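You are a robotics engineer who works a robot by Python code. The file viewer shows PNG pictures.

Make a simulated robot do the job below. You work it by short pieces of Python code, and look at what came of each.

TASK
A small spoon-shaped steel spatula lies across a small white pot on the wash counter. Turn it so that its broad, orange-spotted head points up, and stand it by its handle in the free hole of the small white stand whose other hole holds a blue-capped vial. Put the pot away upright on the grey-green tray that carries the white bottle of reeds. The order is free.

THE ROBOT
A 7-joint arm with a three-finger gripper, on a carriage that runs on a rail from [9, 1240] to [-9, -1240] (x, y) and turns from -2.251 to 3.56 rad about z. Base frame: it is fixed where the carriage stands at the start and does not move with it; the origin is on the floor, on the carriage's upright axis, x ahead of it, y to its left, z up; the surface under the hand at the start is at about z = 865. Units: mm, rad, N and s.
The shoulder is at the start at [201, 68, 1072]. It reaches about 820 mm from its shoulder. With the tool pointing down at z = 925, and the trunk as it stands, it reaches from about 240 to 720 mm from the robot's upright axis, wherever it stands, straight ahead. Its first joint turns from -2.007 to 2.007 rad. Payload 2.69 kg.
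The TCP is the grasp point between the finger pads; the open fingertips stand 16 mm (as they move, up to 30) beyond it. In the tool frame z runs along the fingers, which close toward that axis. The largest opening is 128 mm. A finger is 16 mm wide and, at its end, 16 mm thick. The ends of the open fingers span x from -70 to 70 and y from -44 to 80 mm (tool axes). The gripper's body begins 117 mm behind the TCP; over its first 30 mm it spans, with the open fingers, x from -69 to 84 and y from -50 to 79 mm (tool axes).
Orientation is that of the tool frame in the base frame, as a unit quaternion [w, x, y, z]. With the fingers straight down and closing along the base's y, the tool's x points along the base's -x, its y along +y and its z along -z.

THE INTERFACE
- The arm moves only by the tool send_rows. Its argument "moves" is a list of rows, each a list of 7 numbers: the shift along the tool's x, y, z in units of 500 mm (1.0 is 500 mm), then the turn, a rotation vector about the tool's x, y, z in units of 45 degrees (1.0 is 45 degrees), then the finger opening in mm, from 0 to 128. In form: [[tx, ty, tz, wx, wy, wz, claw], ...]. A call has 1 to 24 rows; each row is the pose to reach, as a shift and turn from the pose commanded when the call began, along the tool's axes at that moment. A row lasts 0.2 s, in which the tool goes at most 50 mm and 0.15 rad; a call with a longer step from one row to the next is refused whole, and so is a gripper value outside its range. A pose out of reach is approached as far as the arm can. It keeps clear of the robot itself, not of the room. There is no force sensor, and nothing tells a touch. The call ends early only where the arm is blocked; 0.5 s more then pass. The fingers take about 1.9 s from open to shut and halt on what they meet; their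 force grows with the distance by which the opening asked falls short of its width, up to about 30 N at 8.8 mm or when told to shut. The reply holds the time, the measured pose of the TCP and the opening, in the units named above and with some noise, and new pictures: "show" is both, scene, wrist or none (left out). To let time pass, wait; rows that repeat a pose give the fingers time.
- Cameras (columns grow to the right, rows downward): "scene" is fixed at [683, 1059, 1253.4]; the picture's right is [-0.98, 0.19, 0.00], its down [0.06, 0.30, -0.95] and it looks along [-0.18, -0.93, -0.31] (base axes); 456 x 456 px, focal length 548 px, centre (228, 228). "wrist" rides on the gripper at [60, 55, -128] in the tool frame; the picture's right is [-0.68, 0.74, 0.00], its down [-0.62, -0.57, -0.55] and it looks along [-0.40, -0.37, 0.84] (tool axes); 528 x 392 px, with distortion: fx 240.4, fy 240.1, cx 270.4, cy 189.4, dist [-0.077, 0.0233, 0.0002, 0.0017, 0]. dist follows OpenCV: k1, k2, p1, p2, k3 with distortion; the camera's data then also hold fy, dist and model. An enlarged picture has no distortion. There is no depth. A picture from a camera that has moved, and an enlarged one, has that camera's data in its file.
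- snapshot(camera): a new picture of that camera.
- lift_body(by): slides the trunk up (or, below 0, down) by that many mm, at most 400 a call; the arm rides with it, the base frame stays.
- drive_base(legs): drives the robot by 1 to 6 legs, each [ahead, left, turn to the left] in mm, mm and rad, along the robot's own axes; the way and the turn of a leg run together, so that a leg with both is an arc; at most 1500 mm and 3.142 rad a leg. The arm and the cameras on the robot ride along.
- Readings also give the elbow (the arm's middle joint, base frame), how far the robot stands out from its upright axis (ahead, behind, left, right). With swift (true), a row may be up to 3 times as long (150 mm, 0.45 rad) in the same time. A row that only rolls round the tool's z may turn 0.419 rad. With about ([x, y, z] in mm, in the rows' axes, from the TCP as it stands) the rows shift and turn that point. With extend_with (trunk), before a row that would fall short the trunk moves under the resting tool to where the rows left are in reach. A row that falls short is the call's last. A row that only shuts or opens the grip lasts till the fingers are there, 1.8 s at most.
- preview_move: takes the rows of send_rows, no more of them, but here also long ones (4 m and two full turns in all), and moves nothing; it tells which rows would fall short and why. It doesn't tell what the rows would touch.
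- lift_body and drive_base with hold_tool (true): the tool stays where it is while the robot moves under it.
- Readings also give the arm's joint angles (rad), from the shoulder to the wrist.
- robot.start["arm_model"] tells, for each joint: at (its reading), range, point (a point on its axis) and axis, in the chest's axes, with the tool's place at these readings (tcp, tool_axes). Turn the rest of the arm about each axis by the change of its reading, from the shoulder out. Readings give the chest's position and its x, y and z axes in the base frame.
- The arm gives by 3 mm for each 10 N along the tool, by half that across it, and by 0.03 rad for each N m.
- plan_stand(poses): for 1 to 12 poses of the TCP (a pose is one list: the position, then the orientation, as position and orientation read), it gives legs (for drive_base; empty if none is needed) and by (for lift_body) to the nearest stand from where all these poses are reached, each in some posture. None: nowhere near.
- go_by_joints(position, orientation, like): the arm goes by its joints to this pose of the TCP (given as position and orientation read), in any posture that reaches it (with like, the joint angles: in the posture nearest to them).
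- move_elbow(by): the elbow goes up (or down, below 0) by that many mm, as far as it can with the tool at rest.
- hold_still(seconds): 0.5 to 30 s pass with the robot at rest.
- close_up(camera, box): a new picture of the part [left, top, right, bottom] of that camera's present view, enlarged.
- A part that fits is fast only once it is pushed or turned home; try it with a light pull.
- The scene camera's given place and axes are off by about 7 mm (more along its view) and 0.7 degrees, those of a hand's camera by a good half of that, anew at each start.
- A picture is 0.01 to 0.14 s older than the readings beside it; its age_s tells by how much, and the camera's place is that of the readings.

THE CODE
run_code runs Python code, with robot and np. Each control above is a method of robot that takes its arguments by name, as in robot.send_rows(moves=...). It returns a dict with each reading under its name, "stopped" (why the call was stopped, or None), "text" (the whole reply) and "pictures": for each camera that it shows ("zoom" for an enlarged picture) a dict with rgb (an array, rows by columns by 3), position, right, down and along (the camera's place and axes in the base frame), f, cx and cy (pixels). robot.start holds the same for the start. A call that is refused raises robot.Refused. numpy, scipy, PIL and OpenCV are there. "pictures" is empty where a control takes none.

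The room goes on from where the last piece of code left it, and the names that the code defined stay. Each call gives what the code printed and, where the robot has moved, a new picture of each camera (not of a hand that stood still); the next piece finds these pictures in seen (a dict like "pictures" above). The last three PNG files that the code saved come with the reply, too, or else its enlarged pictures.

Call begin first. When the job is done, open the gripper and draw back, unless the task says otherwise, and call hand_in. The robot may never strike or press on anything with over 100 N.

Request:
begin()

```text
The code runs in /workdir/runs/start0.
time: 0.0
position: [478.4, 132.5, 1124.2]
orientation: [0.0, 0.0, 1.0, 0.0]
gripper_width: 128.1
joint angles: [-0.45, 0.222, 0.054, 1.552, -0.592, 1.861, -0.363]
elbow: [251.9, 80.7, 1377.3]
trunk travel left (down, up): [-709.0, 281.0]
robot x, y, heading: [-2.0, 0.1, -0.0]
stands out: [559.0, 219.0, 1451.0, 1451.0]
chest position: [0.6, -0.4, 1092.4]
chest axes: [[1.0, 0.0, 0.0], [0.0, 1.0, 0.0], [0.0, 0.0, 1.0]]
at 0 s; pictures: scene, wrist
```

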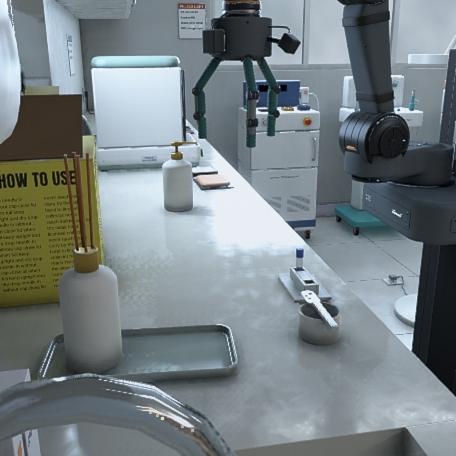

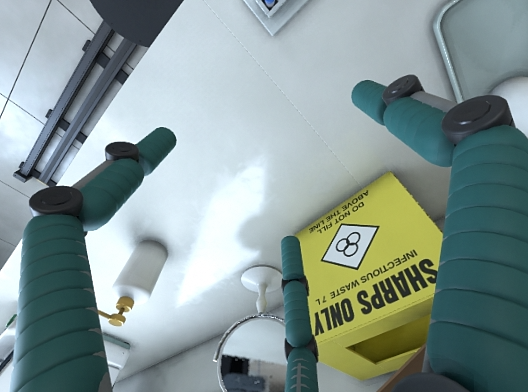

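```python
print(robot.start.keys())
print(robot.start['arm_model'])
for k,v in robot.start['pictures'].items():
    print(k,{a:b for a,b in v.items() if a!='rgb'})
z=robot.close_up(camera='scene',box=[265,240,365,350])
print(z['text'])
z2=robot.close_up(camera='scene',box=[20,220,260,400])
print({a:b for a,b in z['pictures']['zoom'].items() if a!='rgb'}, z['pictures']['zoom']['rgb'].shape)
```

```text
dict_keys(['stopped', 'text', 'time', 'position', 'orientation', 'gripper_width', 'joint angles', 'elbow', 'trunk travel left (down, up)', 'robot x, y, heading', 'stands out', 'chest position', 'chest axes', 'pictures', 'arm_model'])
{'at': [-0.45047, 0.22166, 0.05411, 1.5523, -0.59114, 1.86122, -0.36233], 'range': [[-1.95477, 1.95477], [-2.35619, 2.35619], [-0.31416, 2.70526], [0.03491, 2.56563], [-2.86234, 2.86234], [-2.86234, 2.86234], [-3.00197, 3.00197]], 'point': [[60.0, 0.0, -100.0], [201.3, 68.4, -20.0], [201.3, 68.4, 0.0], [250.6, 79.8, 284.9], [324.4, 97.0, 317.3], [478.7, 133.0, 311.7], [478.7, 133.0, 241.7]], 'axis': [[0.0, 0.0, -1.0], [0.0, 0.0, -1.0], [-0.2268, 0.9739, 0.0], [-0.2268, 0.9739, 0.0], [0.9733, 0.2267, -0.0355], [0.307, 0.8097, -0.5001], [0.0, 0.0002, -1.0]], 'slides': [False, False, False, False, False, False, False], 'tcp': [478.7, 133.0, 31.7], 'tool_axes': [[-1.0, 0.0001, 0.0], [0.0001, 1.0, 0.0001], [0.0, 0.0002, -1.0]]}
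scene {'position': array([ 683. , 1059. , 1253.4]), 'right': array([-0.9813,  0.1927,  0.    ]), 'down': array([ 0.0589,  0.3001, -0.9521]), 'along': array([-0.1835, -0.9342, -0.3058]), 'f': 548.4, 'cx': 228.0, 'cy': 228.0, 'age_s': 0.029}
wrist {'position': array([ 419.7,  187.5, 1251. ]), 'right': array([6.761e-01, 7.368e-01, 1.000e-04]), 'down': array([ 0.6162, -0.5655,  0.5483]), 'along': array([ 0.404 , -0.3706, -0.8364]), 'f': 240.4, 'cx': 270.4, 'cy': 189.4, 'fy': 240.1, 'dist': array([-0.077 ,  0.0233,  0.0002,  0.0017,  0.    ]), 'model': 'radial', 'age_s': 0.021}
4.15 times; it has an f, cx and cy of its own
{'position': array([ 683. , 1059. , 1253.4]), 'right': array([-0.9813,  0.1927,  0.    ]), 'down': array([ 0.0589,  0.3001, -0.9521]), 'along': array([-0.1835, -0.9342, -0.3058]), 'f': 2273.5, 'cx': -132.7, 'cy': -49.7, 'age_s': 0.029} (456, 456, 3)
at 0 s; pictures: 002_zoom.png, 003_zoom.png
```

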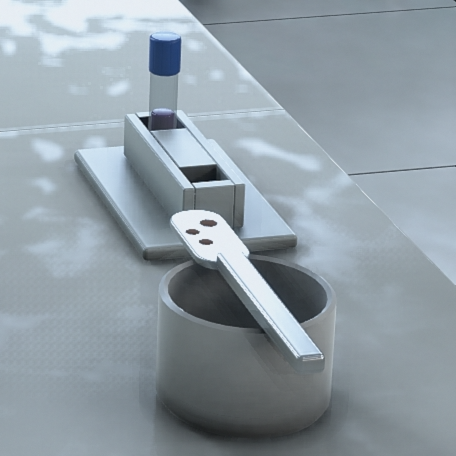

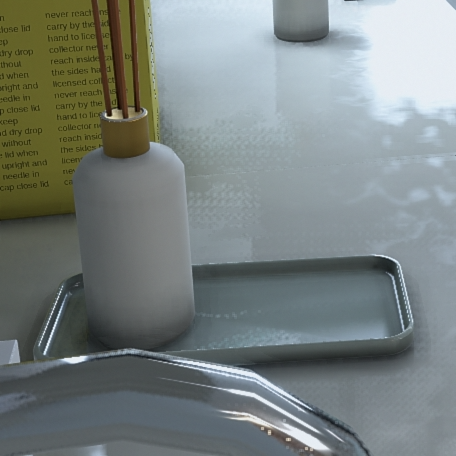

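```python
import cv2, json
from scipy.spatial.transform import Rotation as Rot
from PIL import Image, ImageDraw
np.set_printoptions(precision=3,suppress=True)
def ray(p,u,v):
    if 'dist' in p and p.get('dist') is not None:
        K=np.array([[p['f'],0,p['cx']],[0,p.get('fy',p['f']),p['cy']],[0,0,1]])
        x,y=cv2.undistortPoints(np.array([[[u,v]]],float),K,np.array(p['dist']))[0,0]
    else:
        x=(u-p['cx'])/p['f']; y=(v-p['cy'])/p['f']
    d=x*np.array(p['right'])+y*np.array(p['down'])+np.array(p['along'])
    return np.array(p['position'],float),d/np.linalg.norm(d)
def onz(p,u,v,z):
    o,d=ray(p,u,v); return o+d*(z-o[2])/d[2]
def proj(p,P):
    q=np.array(P,float)-p['position']
    x,y,zz=q@p['right'],q@p['down'],q@p['along']
    if 'dist' in p and p.get('dist') is not None:
        K=np.array([[p['f'],0,p['cx']],[0,p.get('fy',p['f']),p['cy']],[0,0,1]])
        return cv2.projectPoints(np.array([[x,y,zz]]),np.zeros(3),np.zeros(3),K,np.array(p['dist']))[0][0,0]
    return np.array([p['cx']+p['f']*x/zz,p['cy']+p['f']*y/zz])
def tri(obs):
    A=np.zeros((3,3));b=np.zeros(3)
    rs=[ray(*o) for o in obs]
    for o,d in rs:
        M=np.eye(3)-np.outer(d,d);A+=M;b+=M@o
    P=np.linalg.solve(A,b)
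    return P,[round(float(np.linalg.norm(np.cross(P-o,d))),2) for o,d in rs]
Z=z['pictures']['zoom'];Z2=z2['pictures']['zoom']
print('pot base front',onz(Z,245,436,865),'L',onz(Z,158,395,865),'R',onz(Z,330,395,865))
for h in (895,900,905):
  print(h,'rim L',onz(Z,158,292,h),'rim R',onz(Z,336,297,h),'handle end',onz(Z,311,358,h+5),'head',onz(Z,190,211,h+5))
print('stand',[onz(Z,*a,868) for a in [(76,152),(146,253),(297,238)]])
print('tray',[onz(Z2,*a,875) for a in [(70,275),(392,254),(412,340),(35,360)]], onz(Z2,140,350,867))
S0=robot.start['pictures']['scene']; W0=robot.start['pictures']['wrist']
print(onz(W0,272,36,865), onz(W0,440,5,875), onz(W0,437,30,875))
print('soap',onz(S0,178,210,865),'box',onz(S0,105,298,865),onz(S0,0,306,865))
print('edge',onz(S0,456,395,865),onz(S0,300,245,865))
```

```text
pot base front [428.282 419.749 865.   ] L [448.197 387.348 865.   ] R [389.594 398.856 865.   ]
895 rim L [443.383 368.818 895.   ] rim R [383.543 384.536 895.   ] handle end [412.724 433.997 900.   ] head [413.863 316.021 900.   ]
900 rim L [446.726 378.446 900.   ] rim R [387.721 393.946 900.   ] handle end [416.548 442.84  905.   ] head [417.671 326.532 905.   ]
905 rim L [450.069 388.075 905.   ] rim R [391.898 403.355 905.   ] handle end [420.372 451.683 910.   ] head [421.479 337.044 910.   ]
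stand [array([417.993, 180.214, 868.   ]), array([419.318, 283.308, 868.   ]), array([356.156, 281.658, 868.   ])]
tray [array([786.417, 337.854, 875.   ]), array([546.519, 351.431, 875.   ]), array([556.396, 472.   , 875.   ]), array([797.421, 448.308, 875.   ])] [733.083 436.634 867.   ]
[420.513 189.473 865.   ] [538.77  374.987 875.   ] [563.063 360.942 875.   ]
soap [ 547.242 -301.385  865.   ] box [723.094 205.439 865.   ] [887.982 203.683 865.   ]
edge [309.068 561.747 865.   ] [323.331  16.982 865.   ]
at 0 s; pictures: none, as the robot has not moved
```

```python
def q2R(q): return Rot.from_quat([q[1],q[2],q[3],q[0]]).as_matrix()
def R2q(R):
    x,y,z_,w=Rot.from_matrix(R).as_quat(); return [float(w),float(x),float(y),float(z_)]
ST={'r':robot.start,'g':128.0}
def upd(r):
    ST['r']=r; return r
def cur():
    r=ST['r']; return np.array(r['position'],float),q2R(r['orientation'])
def mkrows(p1,R1,g=None,step=40,astep=0.12,n=None,hold=0):
    p0,R0=cur()
    if R1 is None: R1=R0
    if p1 is None: p1=p0
    if g is None: g=ST['g']
    d=R0.T@(np.array(p1,float)-p0); w=Rot.from_matrix(R0.T@R1).as_rotvec()
    if n is None: n=int(max(1,np.ceil(np.linalg.norm(d)/step),np.ceil(np.linalg.norm(w)/astep)))
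    rows=[[*map(float,d*(i/n)/500),*map(float,w*(i/n)/(np.pi/4)),float(g)] for i in range(1,n+1)]
    return rows+[rows[-1]]*hold
def rep(r):
    R=q2R(r['orientation'])
    print('t',r['time'],'pos',r['position'],'z',R[:,2],'x',R[:,0],'g',r['gripper_width'],'stop',r['stopped'],'j',r['joint angles'],'elb',r['elbow'])
def move(p1=None,R1=None,g=None,step=40,astep=0.12,show='none',hold=0,quiet=False,**kw):
    rows=mkrows(p1,R1,g,step,astep,hold=hold)
    assert len(rows)<=24,len(rows)
    if g is not None: ST['g']=g
    r=upd(robot.send_rows(moves=rows,show=show,**kw))
    if not quiet: rep(r)
    if r['stopped']: print(r['text'])
    return r
def grip(g,show='none',n=1):
    ST['g']=g
    r=upd(robot.send_rows(moves=[[0,0,0,0,0,0,float(g)]]*n,show=show)); rep(r); return r
def prev(p1,R1):
    r=robot.preview_move(moves=mkrows(p1,R1,n=6)); print(r['text']); return r
RD=np.array([[-1,0,0],[0,1,0],[0,0,-1.]])
def Rz(a): return Rot.from_euler('z',a,degrees=True).as_matrix()
def Rx(a): return Rot.from_euler('x',a,degrees=True).as_matrix()
def Ry(a): return Rot.from_euler('y',a,degrees=True).as_matrix()
r=move([440,330,1060],RD,show='both')
print(r['text'])
```

```text
t 1.9 pos [441.1, 331.8, 1060.6] z [ 0.    -0.002 -1.   ] x [-1.  0. -0.] g 128.1 stop None j [-0.81, 0.133, 0.284, 1.51, -0.48, 1.609, 0.199] elb [257.4, 186.3, 1359.0]
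time: 1.9
position: [441.1, 331.8, 1060.6]
orientation: [0.0, 0.0, 1.0, -0.001]
gripper_width: 128.1
joint angles: [-0.81, 0.133, 0.284, 1.51, -0.48, 1.609, 0.199]
elbow: [257.4, 186.3, 1359.0]
joints allow a turn about the tool's z of: [3.142, -3.316]
trunk travel left (down, up): [-709.0, 281.0]
robot x, y, heading: [-2.0, -0.0, -0.0]
stands out: [521.0, 218.0, 1451.0, 1451.0]
chest position: [0.6, -0.9, 1092.4]
chest axes: [[1.0, -0.0001, 0.0], [0.0001, 1.0, 0.0004], [0.0, -0.0004, 1.0]]
at 2 s; pictures: scene, wrist
```

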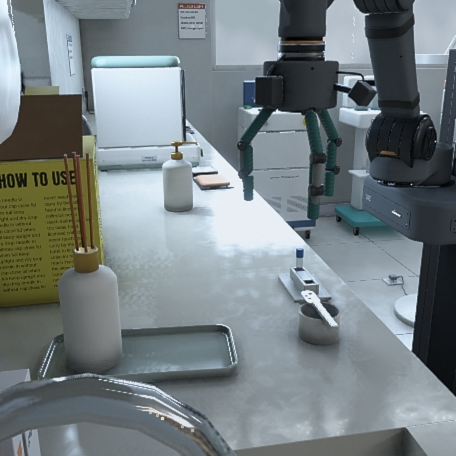

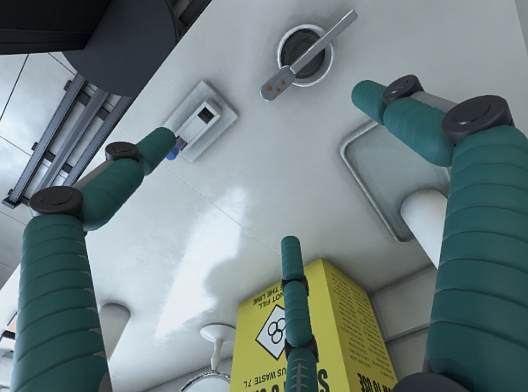

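```python
V={}
def zoom(cam,box,name):
    r=robot.close_up(camera=cam,box=[int(b) for b in box]); V[name]=r['pictures']['zoom']; return V[name]
def zoomat(cam,P,half,name):
    p=robot.snapshot(camera=cam)['pictures'][cam]
    u,v=proj(p,P); H,W=p['rgb'].shape[:2]
    u=min(max(u,half),W-half); v=min(max(v,half),H-half)
    return zoom(cam,[u-half,v-half,u+half,v+half],name)
def save(name,fn=None,scale=2,pts=(),grid=True):
    p=V[name]; im=Image.fromarray(np.asarray(p['rgb']).astype(np.uint8)); 
    im=im.resize((im.width*scale,im.height*scale),Image.BICUBIC); d=ImageDraw.Draw(im)
    if grid:
        for k in range(0,600,50):
            d.line([(k*scale,0),(k*scale,6)],fill='red'); d.text((k*scale+2,6),str(k),fill='red')
            d.line([(0,k*scale),(6,k*scale)],fill='red'); d.text((8,k*scale-4),str(k),fill='red')
    for P in pts:
        u,v=(proj(p,P)+0.5)*scale-0.5; d.ellipse([u-2,v-2,u+2,v+2],fill='magenta')
    im.save((fn or name)+'.png')
V['w1']=seen['wrist']
zoom('wrist',[250,0,370,120],'a1'); zoom('wrist',[150,70,250,170],'b1')
print(V['a1']['rgb'].shape,{a:b for a,b in V['a1'].items() if a!='rgb'})
save('a1');save('b1')
```

```text
(393, 528, 3) {'position': array([ 382.6,  385.9, 1187.4]), 'right': array([ 0.677,  0.736, -0.001]), 'down': array([ 0.615, -0.565,  0.549]), 'along': array([ 0.404, -0.373, -0.836]), 'f': 729.9, 'cx': 138.3, 'cy': 605.2, 'age_s': 0.029}
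at 2 s; pictures: a1.png, b1.png
```

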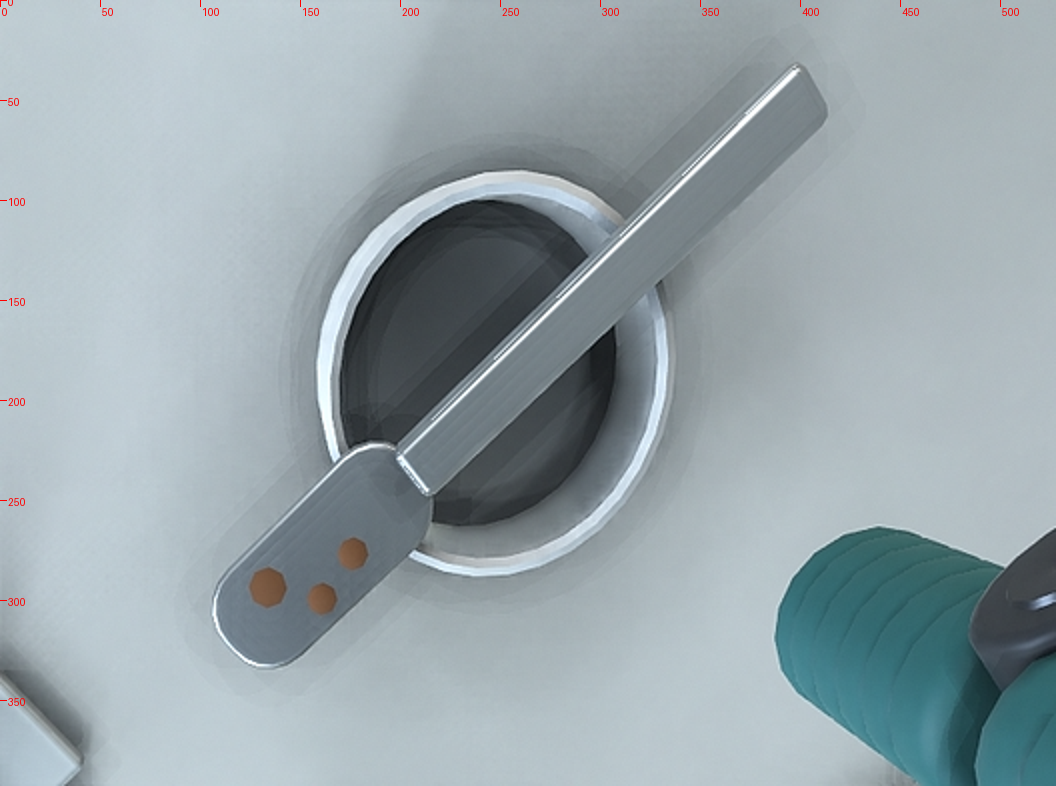

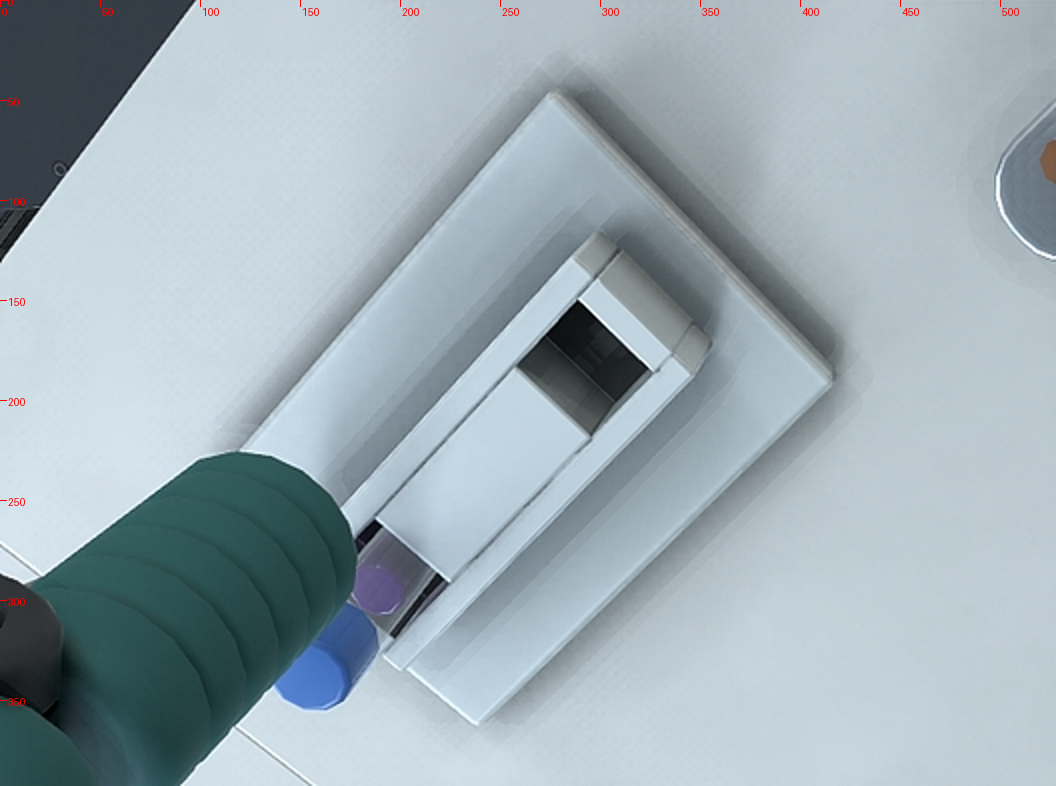

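```python
r=move([370,360,1010],RD)
zoomat('wrist',[418,390,903],70,'a2'); zoomat('wrist',[388,250,890],50,'b2')
save('a2');save('b2')
```

```text
t 2.9 pos [370.0, 360.8, 1008.5] z [ 0.002  0.    -1.   ] x [-1.     0.    -0.002] g 128.1 stop None j [-0.956, 0.145, 0.218, 1.833, -0.36, 1.283, 0.457] elb [218.1, 200.1, 1367.6]
at 3 s; pictures: scene, wrist, a2.png, b2.png
```

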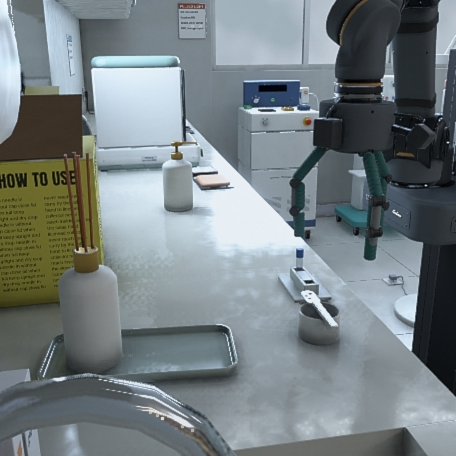

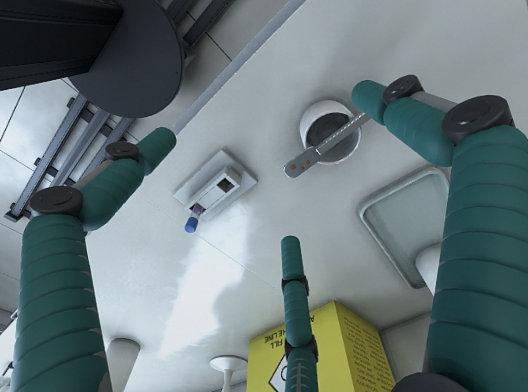

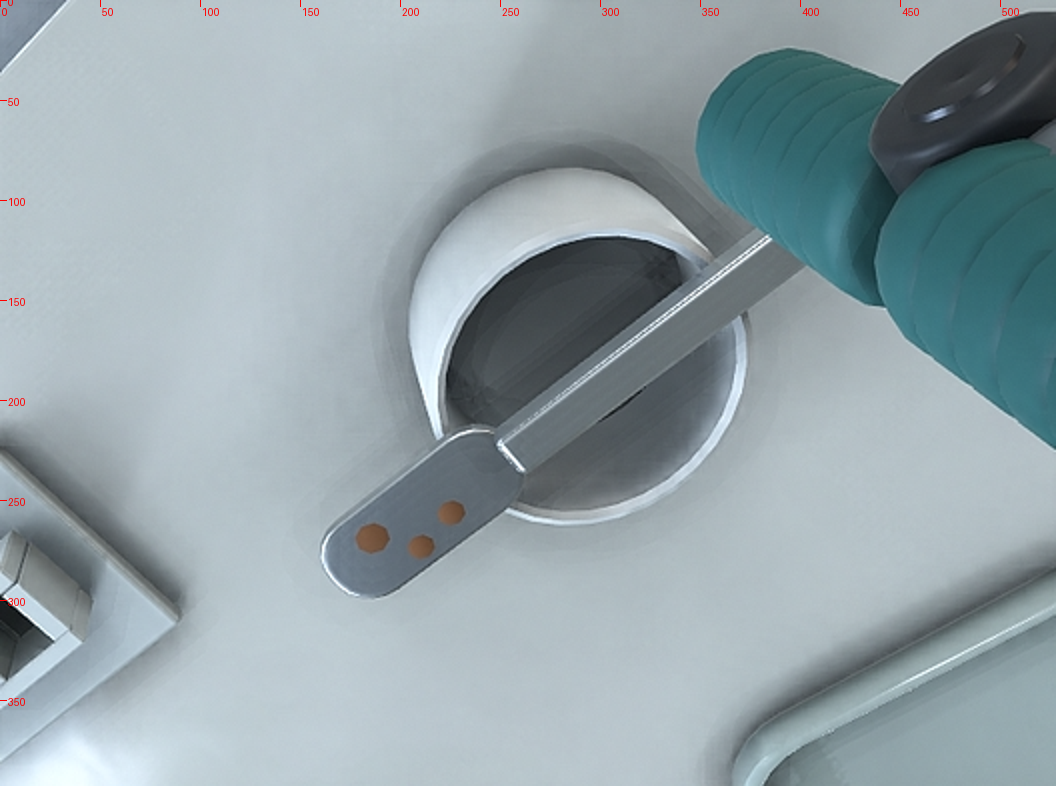

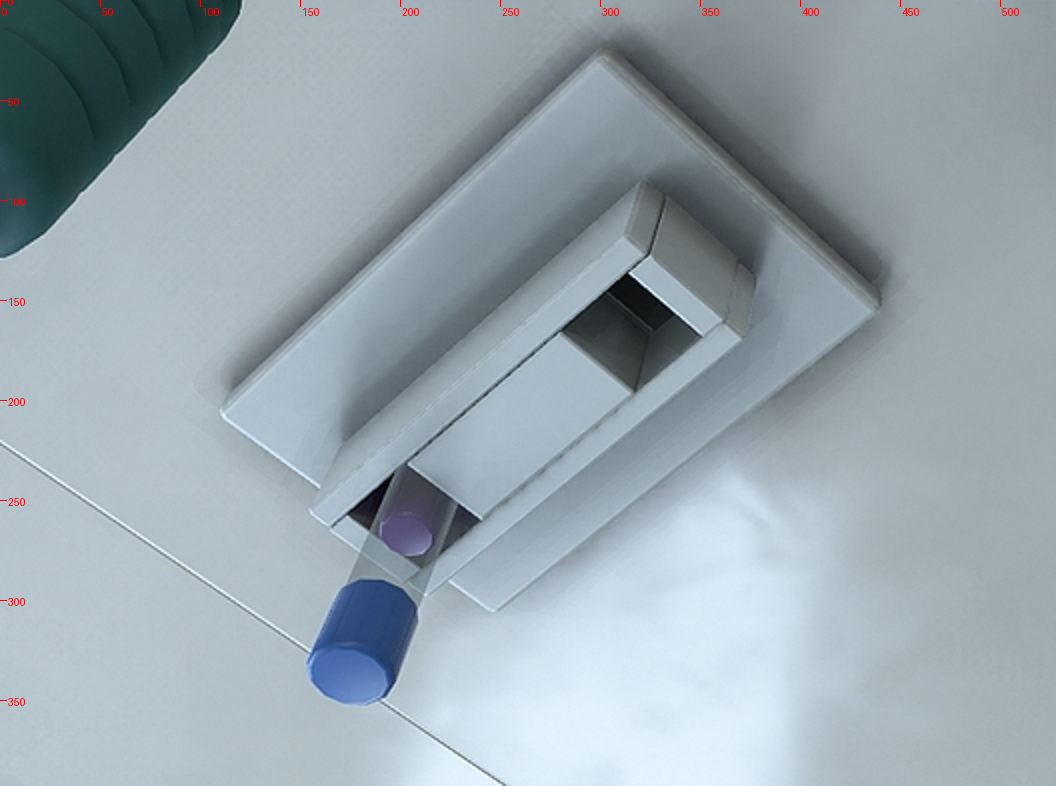

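```python
r=move([440,230,1020],RD)
zoomat('wrist',[388,250,890],55,'b3')
save('b3')
r=move([460,420,1000],RD)
zoomat('wrist',[418,390,903],75,'a3'); zoomat('wrist',[388,250,890],45,'b4')
save('a3');save('b4')
```

```text
t 4.0 pos [440.5, 227.8, 1021.4] z [-0.002  0.006 -1.   ] x [-1.     0.002  0.002] g 128.1 stop None j [-0.67, 0.202, 0.103, 1.932, -0.358, 1.302, 0.099] elb [240.7, 126.4, 1374.8]
t 5.5 pos [461.4, 418.6, 999.5] z [-0.002 -0.006 -1.   ] x [-1.     0.     0.002] g 128.1 stop None j [-0.846, 0.052, 0.599, 1.255, -0.454, 1.538, 0.346] elb [298.8, 252.6, 1308.3]
at 5 s; pictures: scene, wrist, b3.png, a3.png, b4.png
```

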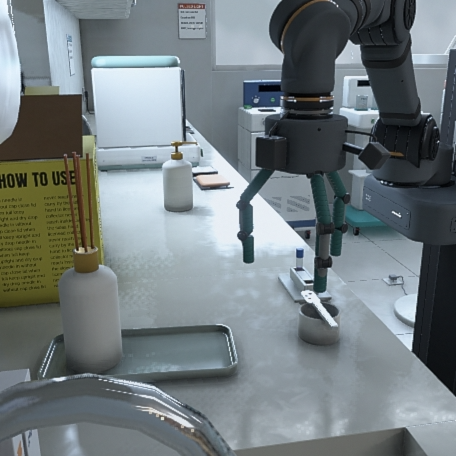

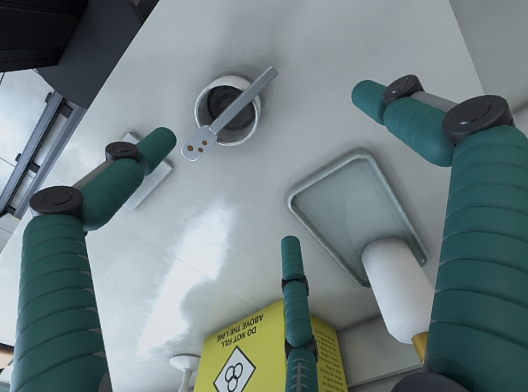

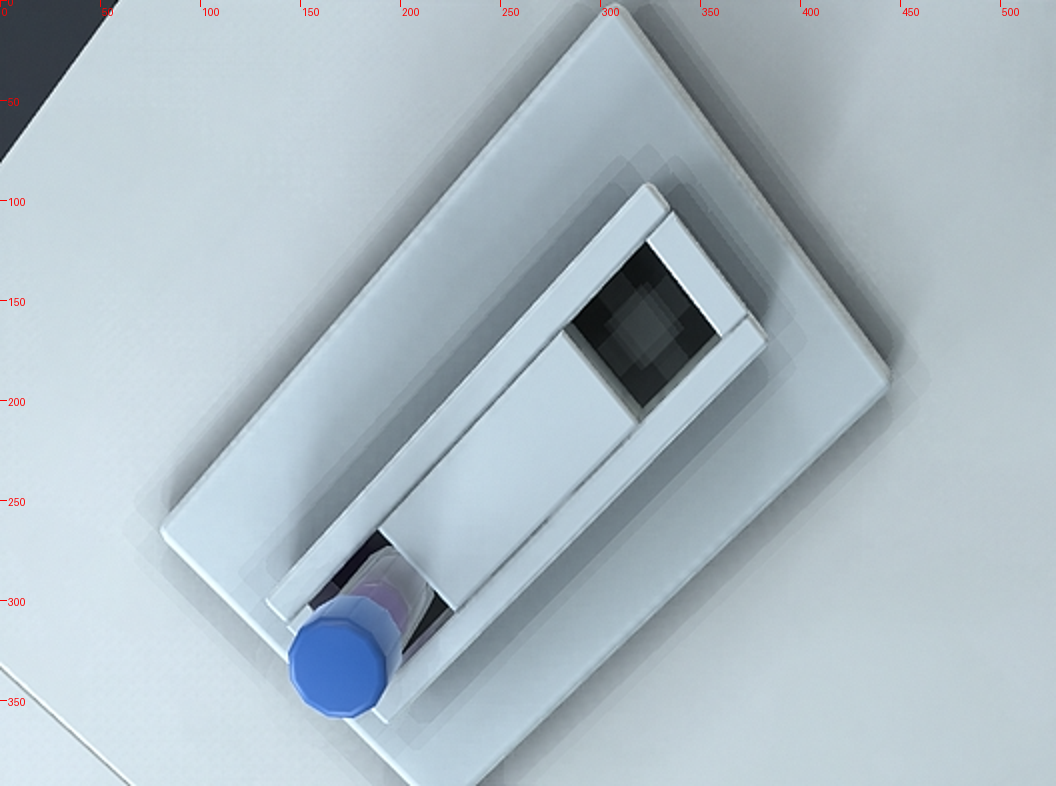

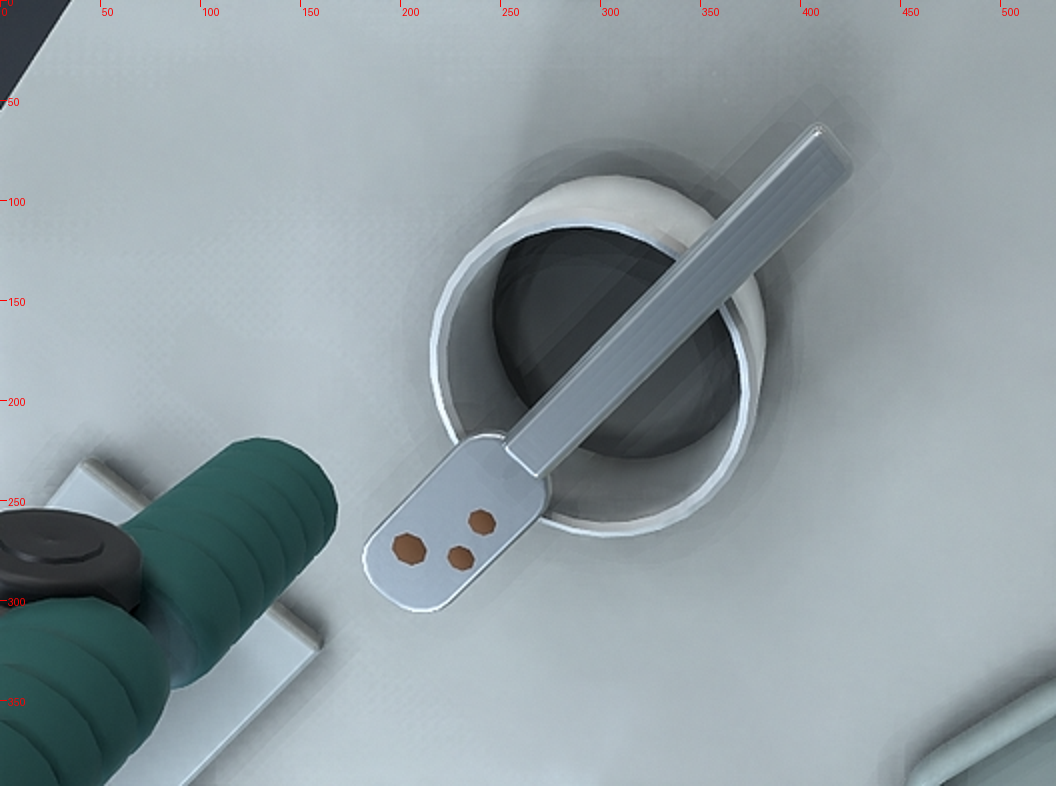

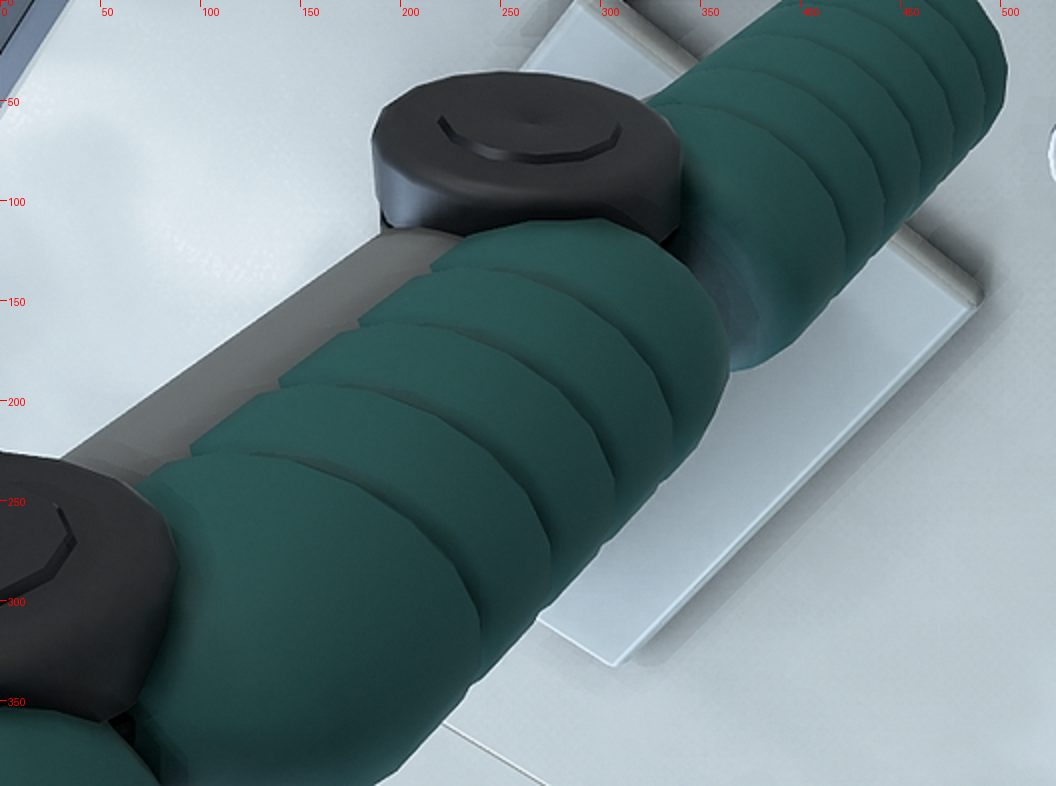

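```python
V['s0']=Z
def T(*a):
    return tri([(V[n],u/(1 if n.startswith('s') else 2),v/(1 if n.startswith('s') else 2)) for n,u,v in a])
F={'spotbig':[('a1',268,587),('a2',372,538),('a3',409,549)],
'spot2':[('a1',322,598),('a2',421,547),('a3',461,558)],
'spot3':[('a1',352,553),('a2',451,512),('a3',482,522)],
'neckL':[('a1',399,458),('a2',500,444),('a3',506,446)],
'neckR':[('a1',429,493),('a2',524,471),('a3',538,475)],
'endL':[('a1',797,67),('a3',818,128)],
'endR':[('a1',828,113),('a3',852,168)],
'h_-x+y':[('b1',578,300),('b2',628,271),('b3',646,241)],
'h_+x+y':[('b1',652,371),('b2',703,336),('b3',722,337)],
'h_+x-y':[('b1',591,436),('b2',636,392),('b3',640,423)],
'h_-x-y':[('b1',517,366),('b2',561,333),('b3',563,331)],
'h2_-x+y':[('b1',378,519),('b2',409,463),('b3',380,529)],
'h2_+x+y':[('b1',451,582),('b2',482,518),('b3',456,610)],
'cap':[('b1',312,680),('b2',349,673),('b3',337,667)],
'base1':[('b1',555,96),('b2',602,56),('b3',615,6)],
'base2':[('b1',831,380),('b2',877,307),('b3',888,380)],
'base3':[('b1',477,723),('b2',495,610),('b4',615,665)],
'holebottom':[('b1',615,400),('b2',652,331),('b3',643,408)],
}
for k,v in F.items(): print(k,*T(*v))
for k,uv in {'spotbig':(208,223),'spot2':(192,232),'spot3':(206,242),'h_+x-y':(182,168),'h_-x-y':(216,165),'cap':(165,37)}.items():
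    P=T(*F[k])[0]; print(k,proj(Z,P),uv)
```

```text
spotbig [418.267 350.967 907.317] [0.63, 0.83, 0.32]
spot2 [426.294 356.897 907.374] [0.64, 0.8, 0.25]
spot3 [424.337 365.835 907.149] [0.72, 0.94, 0.28]
neckL [417.978 381.831 909.496] [0.89, 0.95, 0.42]
neckR [425.518 382.016 909.69 ] [0.76, 0.82, 0.41]
endL [418.359 459.115 908.411] [0.18, 0.18]
endR [426.253 459.346 909.49 ] [0.16, 0.16]
h_-x+y [383.416 275.698 885.675] [0.65, 0.53, 0.13]
h_+x+y [399.185 275.876 886.469] [0.66, 0.61, 0.1]
h_+x-y [399.292 259.678 886.15 ] [0.62, 0.56, 0.1]
h_-x-y [383.417 259.75  886.38 ] [0.41, 0.47, 0.08]
h2_-x+y [383.295 220.681 885.797] [0.46, 0.44, 0.08]
h2_+x+y [399.004 220.663 886.014] [0.49, 0.43, 0.06]
cap [391.181 212.218 924.739] [0.83, 0.33, 0.54]
base1 [360.211 291.187 865.706] [0.62, 0.5, 0.14]
base2 [422.621 290.594 865.886] [0.63, 0.68, 0.14]
base3 [420.882 191.17  868.883] [0.62, 0.85, 0.39]
holebottom [399.137 259.985 867.844] [0.56, 0.43, 0.22]
spotbig [211.018 232.954] (208, 223)
spot2 [195.075 241.591] (192, 232)
spot3 [208.659 252.368] (206, 242)
h_+x-y [177.656 182.547] (182, 168)
h_-x-y [215.503 179.025] (216, 165)
cap [163.63   50.395] (165, 37)
at 5 s; pictures: none, as the robot has not moved
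```

```python
SP=np.array([T(*F[k])[0] for k in ('spotbig','spot2','spot3')])
CAL=[]
def spots(p,pred):
    im=np.asarray(p['rgb']).astype(float)
    m=(im[...,0]-im[...,2])
    mask=((m>12)&(im[...,0]>im[...,1])).astype(np.uint8)
    n,lab,st,ce=cv2.connectedComponentsWithStats(mask)
    c=[ce[i] for i in range(1,n) if st[i,4]>15]
    if len(c)<3: return None
    c=np.array(c); pr=np.array([proj(p,P) for P in pred])
    import itertools
    best=None
    for idx in itertools.permutations(range(len(c)),3):
        d=c[list(idx)]-pr; e=np.linalg.norm(d-d.mean(0))+0.1*np.linalg.norm(d.mean(0))
        if best is None or e<best[0]: best=(e,c[list(idx)])
    return best[1]
for n in ('a1','a2','a3'): print(n,spots(V[n],SP)*2)
def view(name,P,half):
    p=zoomat('wrist',P,half,name); return p
r=move([430,370,1020],Rz(60)@RD,hold=2)
view('a5',[420,400,905],75);view('b5',[391,250,886],50)
save('a5');save('b5')
```

```text
a1 [[266.831 586.563]
 [321.084 598.   ]
 [351.766 552.872]]
a2 [[371.417 537.469]
 [420.288 545.915]
 [450.094 512.031]]
a3 [[408.417 548.171]
 [459.874 557.477]
 [480.831 521.407]]
t 7.9 pos [427.7, 370.5, 1018.4] z [ 0.005 -0.001 -1.   ] x [-0.496 -0.868 -0.001] g 128.1 stop None j [-0.73, -0.091, 0.36, 1.58, -0.412, 1.421, -0.637] elb [270.2, 201.0, 1349.5]
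at 8 s; pictures: scene, wrist, a5.png, b5.png
```

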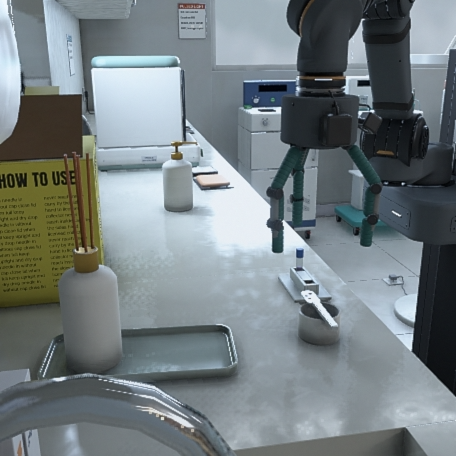

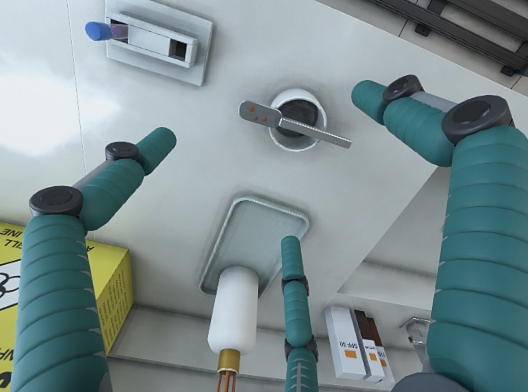

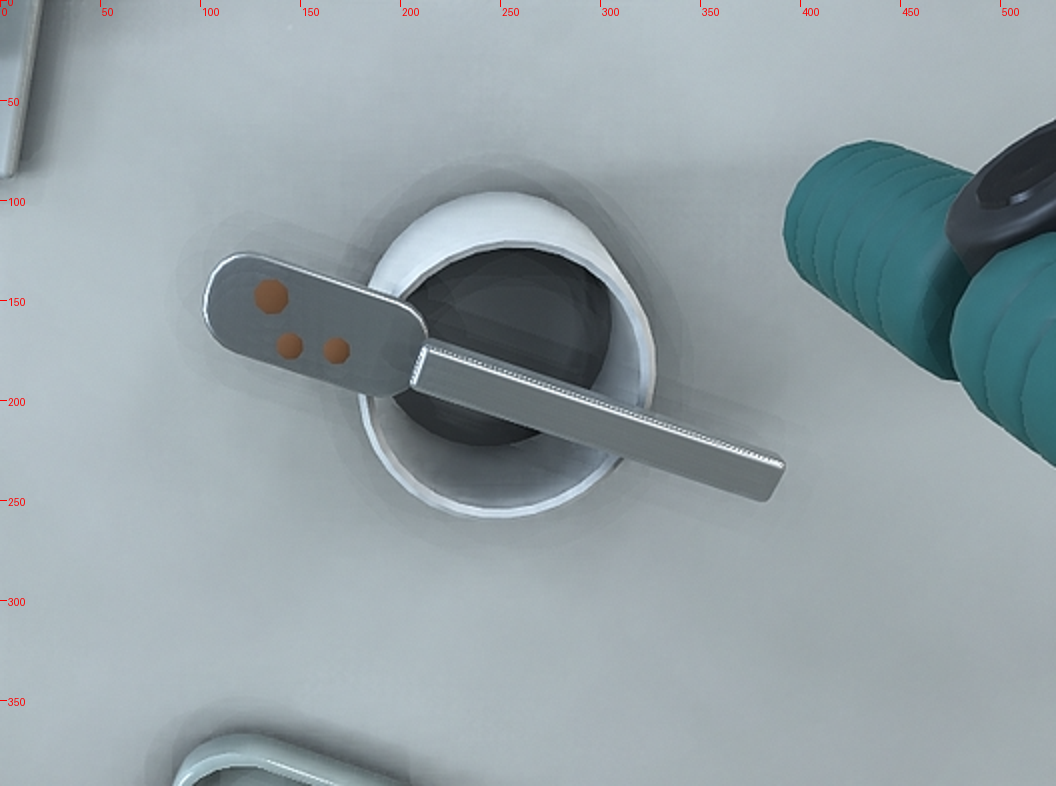

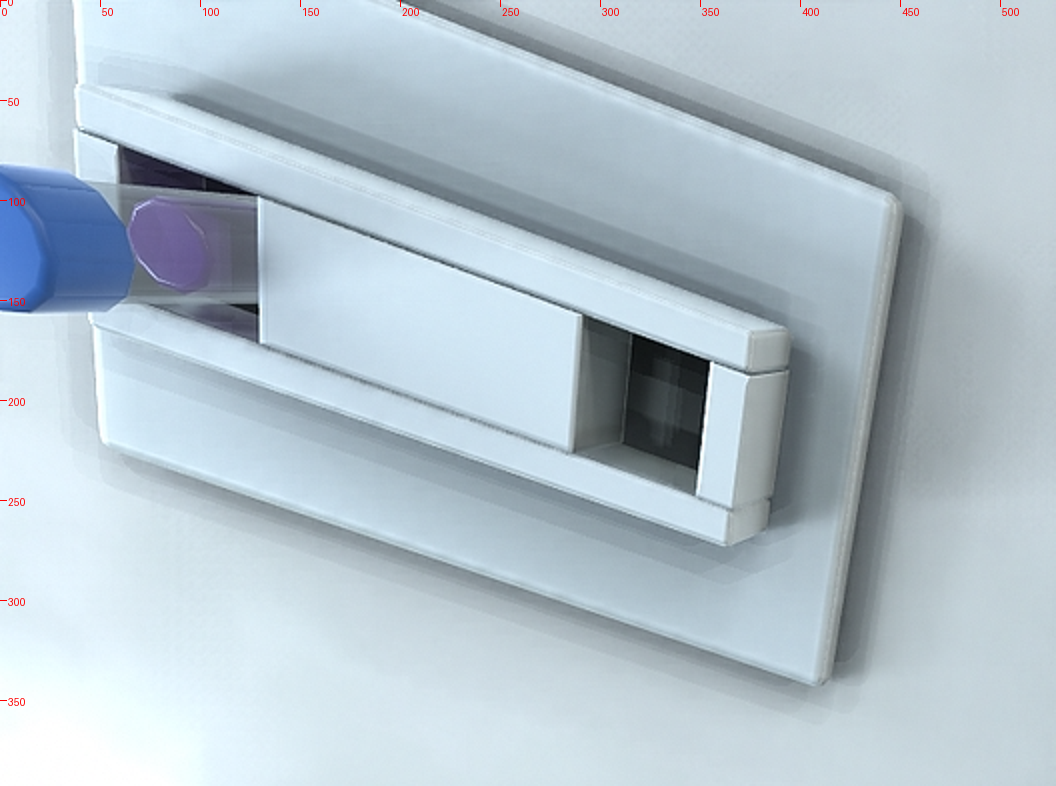

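```python
POSE={}
def view(name,P,half):
    r=robot.snapshot(camera='wrist')
    p=zoomat('wrist',P,half,name); return p
r=move([440,330,1030],Rz(130)@RD,hold=3)
view('a6',[420,400,905],75);view('b6',[391,250,886],55)
save('a6');save('b6')
```

```text
t 10.8 pos [438.3, 330.7, 1030.4] z [-0.004  0.006 -1.   ] x [ 0.64  -0.768 -0.007] g 128.1 stop None j [-0.496, -0.314, 0.309, 1.607, -0.41, 1.452, -1.874] elb [282.2, 162.9, 1355.9]
at 11 s; pictures: scene, wrist, a6.png, b6.png
```

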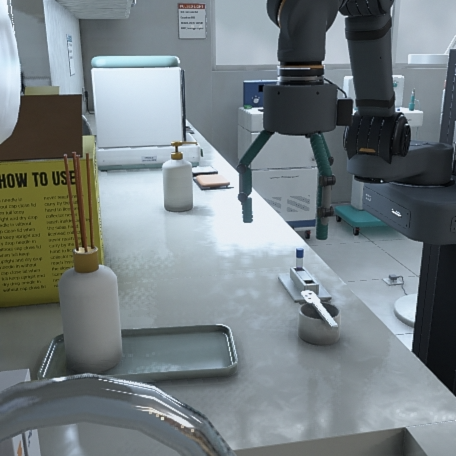

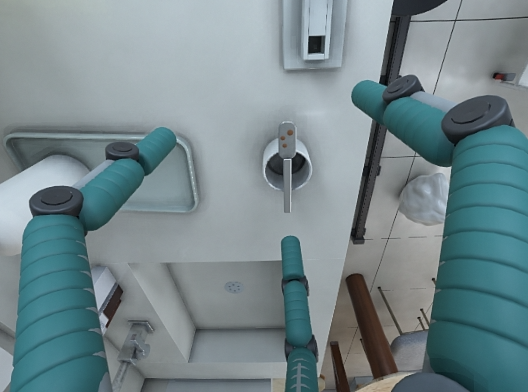

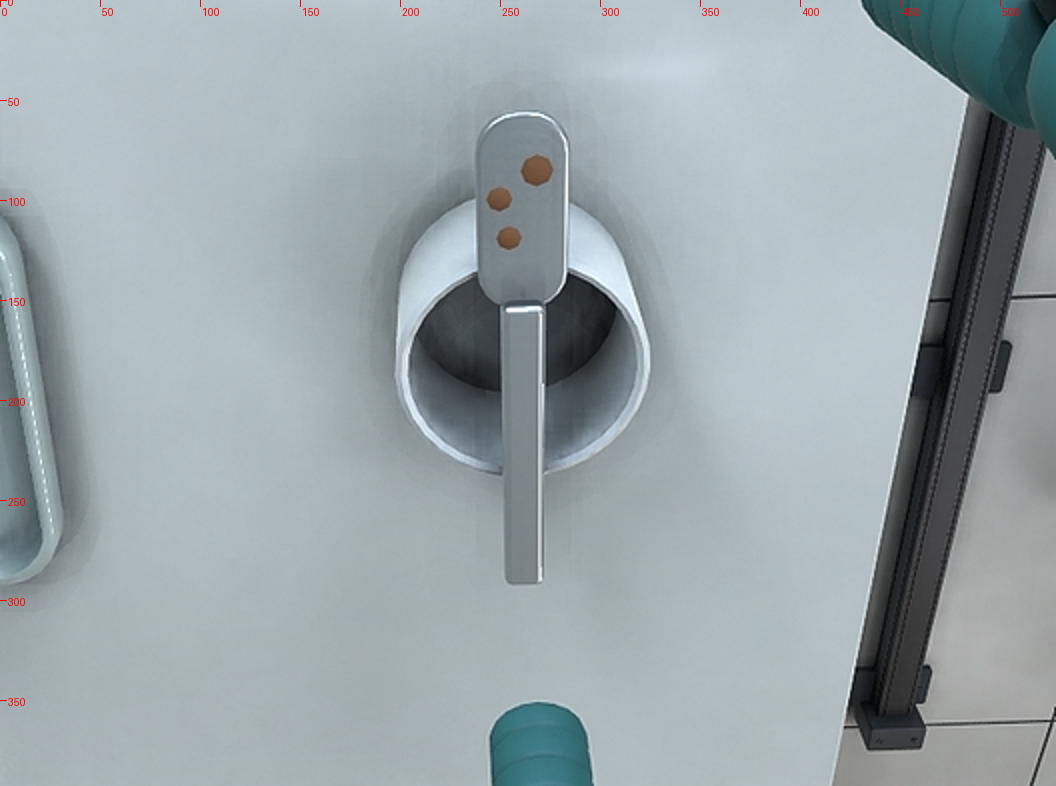

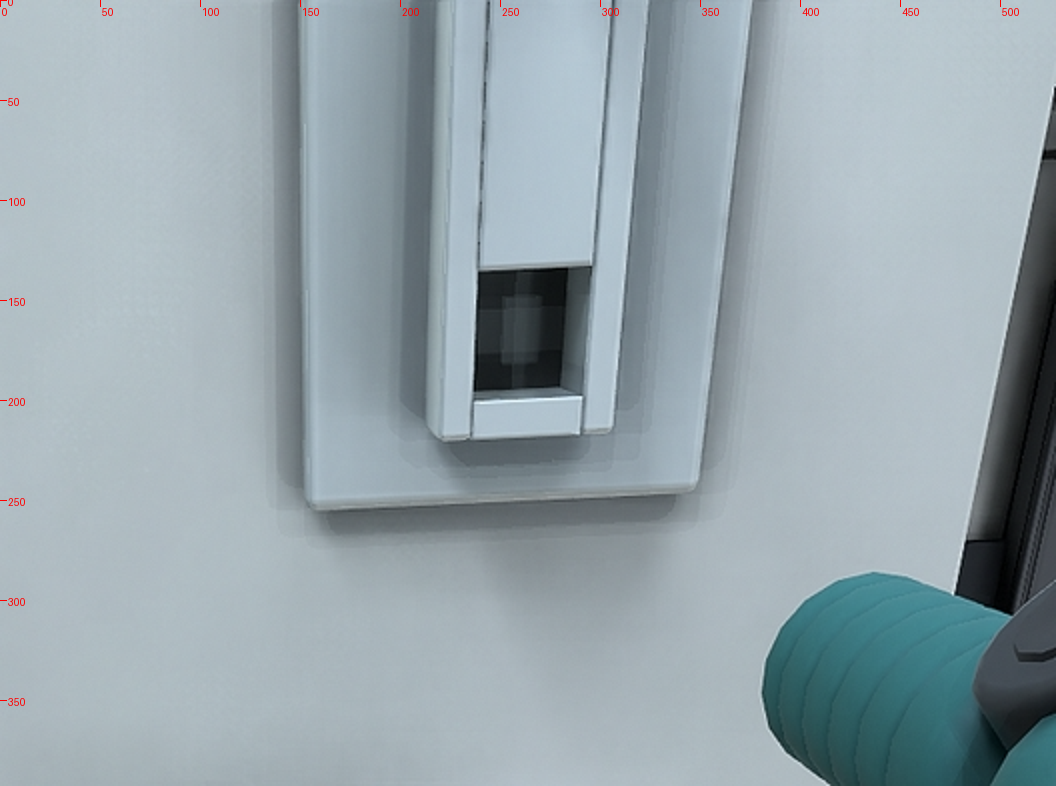

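```python
r=move([440,350,1030],Rz(20)@RD)
r=move([420,340,1030],Rz(-70)@RD,hold=3)
view('a7',[420,400,905],75);view('b7',[391,250,886],50)
save('a7');save('b7')
```

```text
t 14.5 pos [440.3, 349.2, 1029.2] z [ 0.002  0.    -1.   ] x [-0.941 -0.339 -0.002] g 128.1 stop None j [-0.784, 0.058, 0.339, 1.559, -0.429, 1.478, -0.047] elb [269.6, 194.3, 1350.9]
t 18.0 pos [419.6, 341.3, 1030.0] z [ 0.  0. -1.] x [-0.348  0.938  0.   ] g 128.1 stop None j [-1.005, 0.358, 0.288, 1.635, -0.414, 1.443, 1.447] elb [234.8, 202.0, 1355.0]
at 18 s; pictures: scene, wrist, a7.png, b7.png
```

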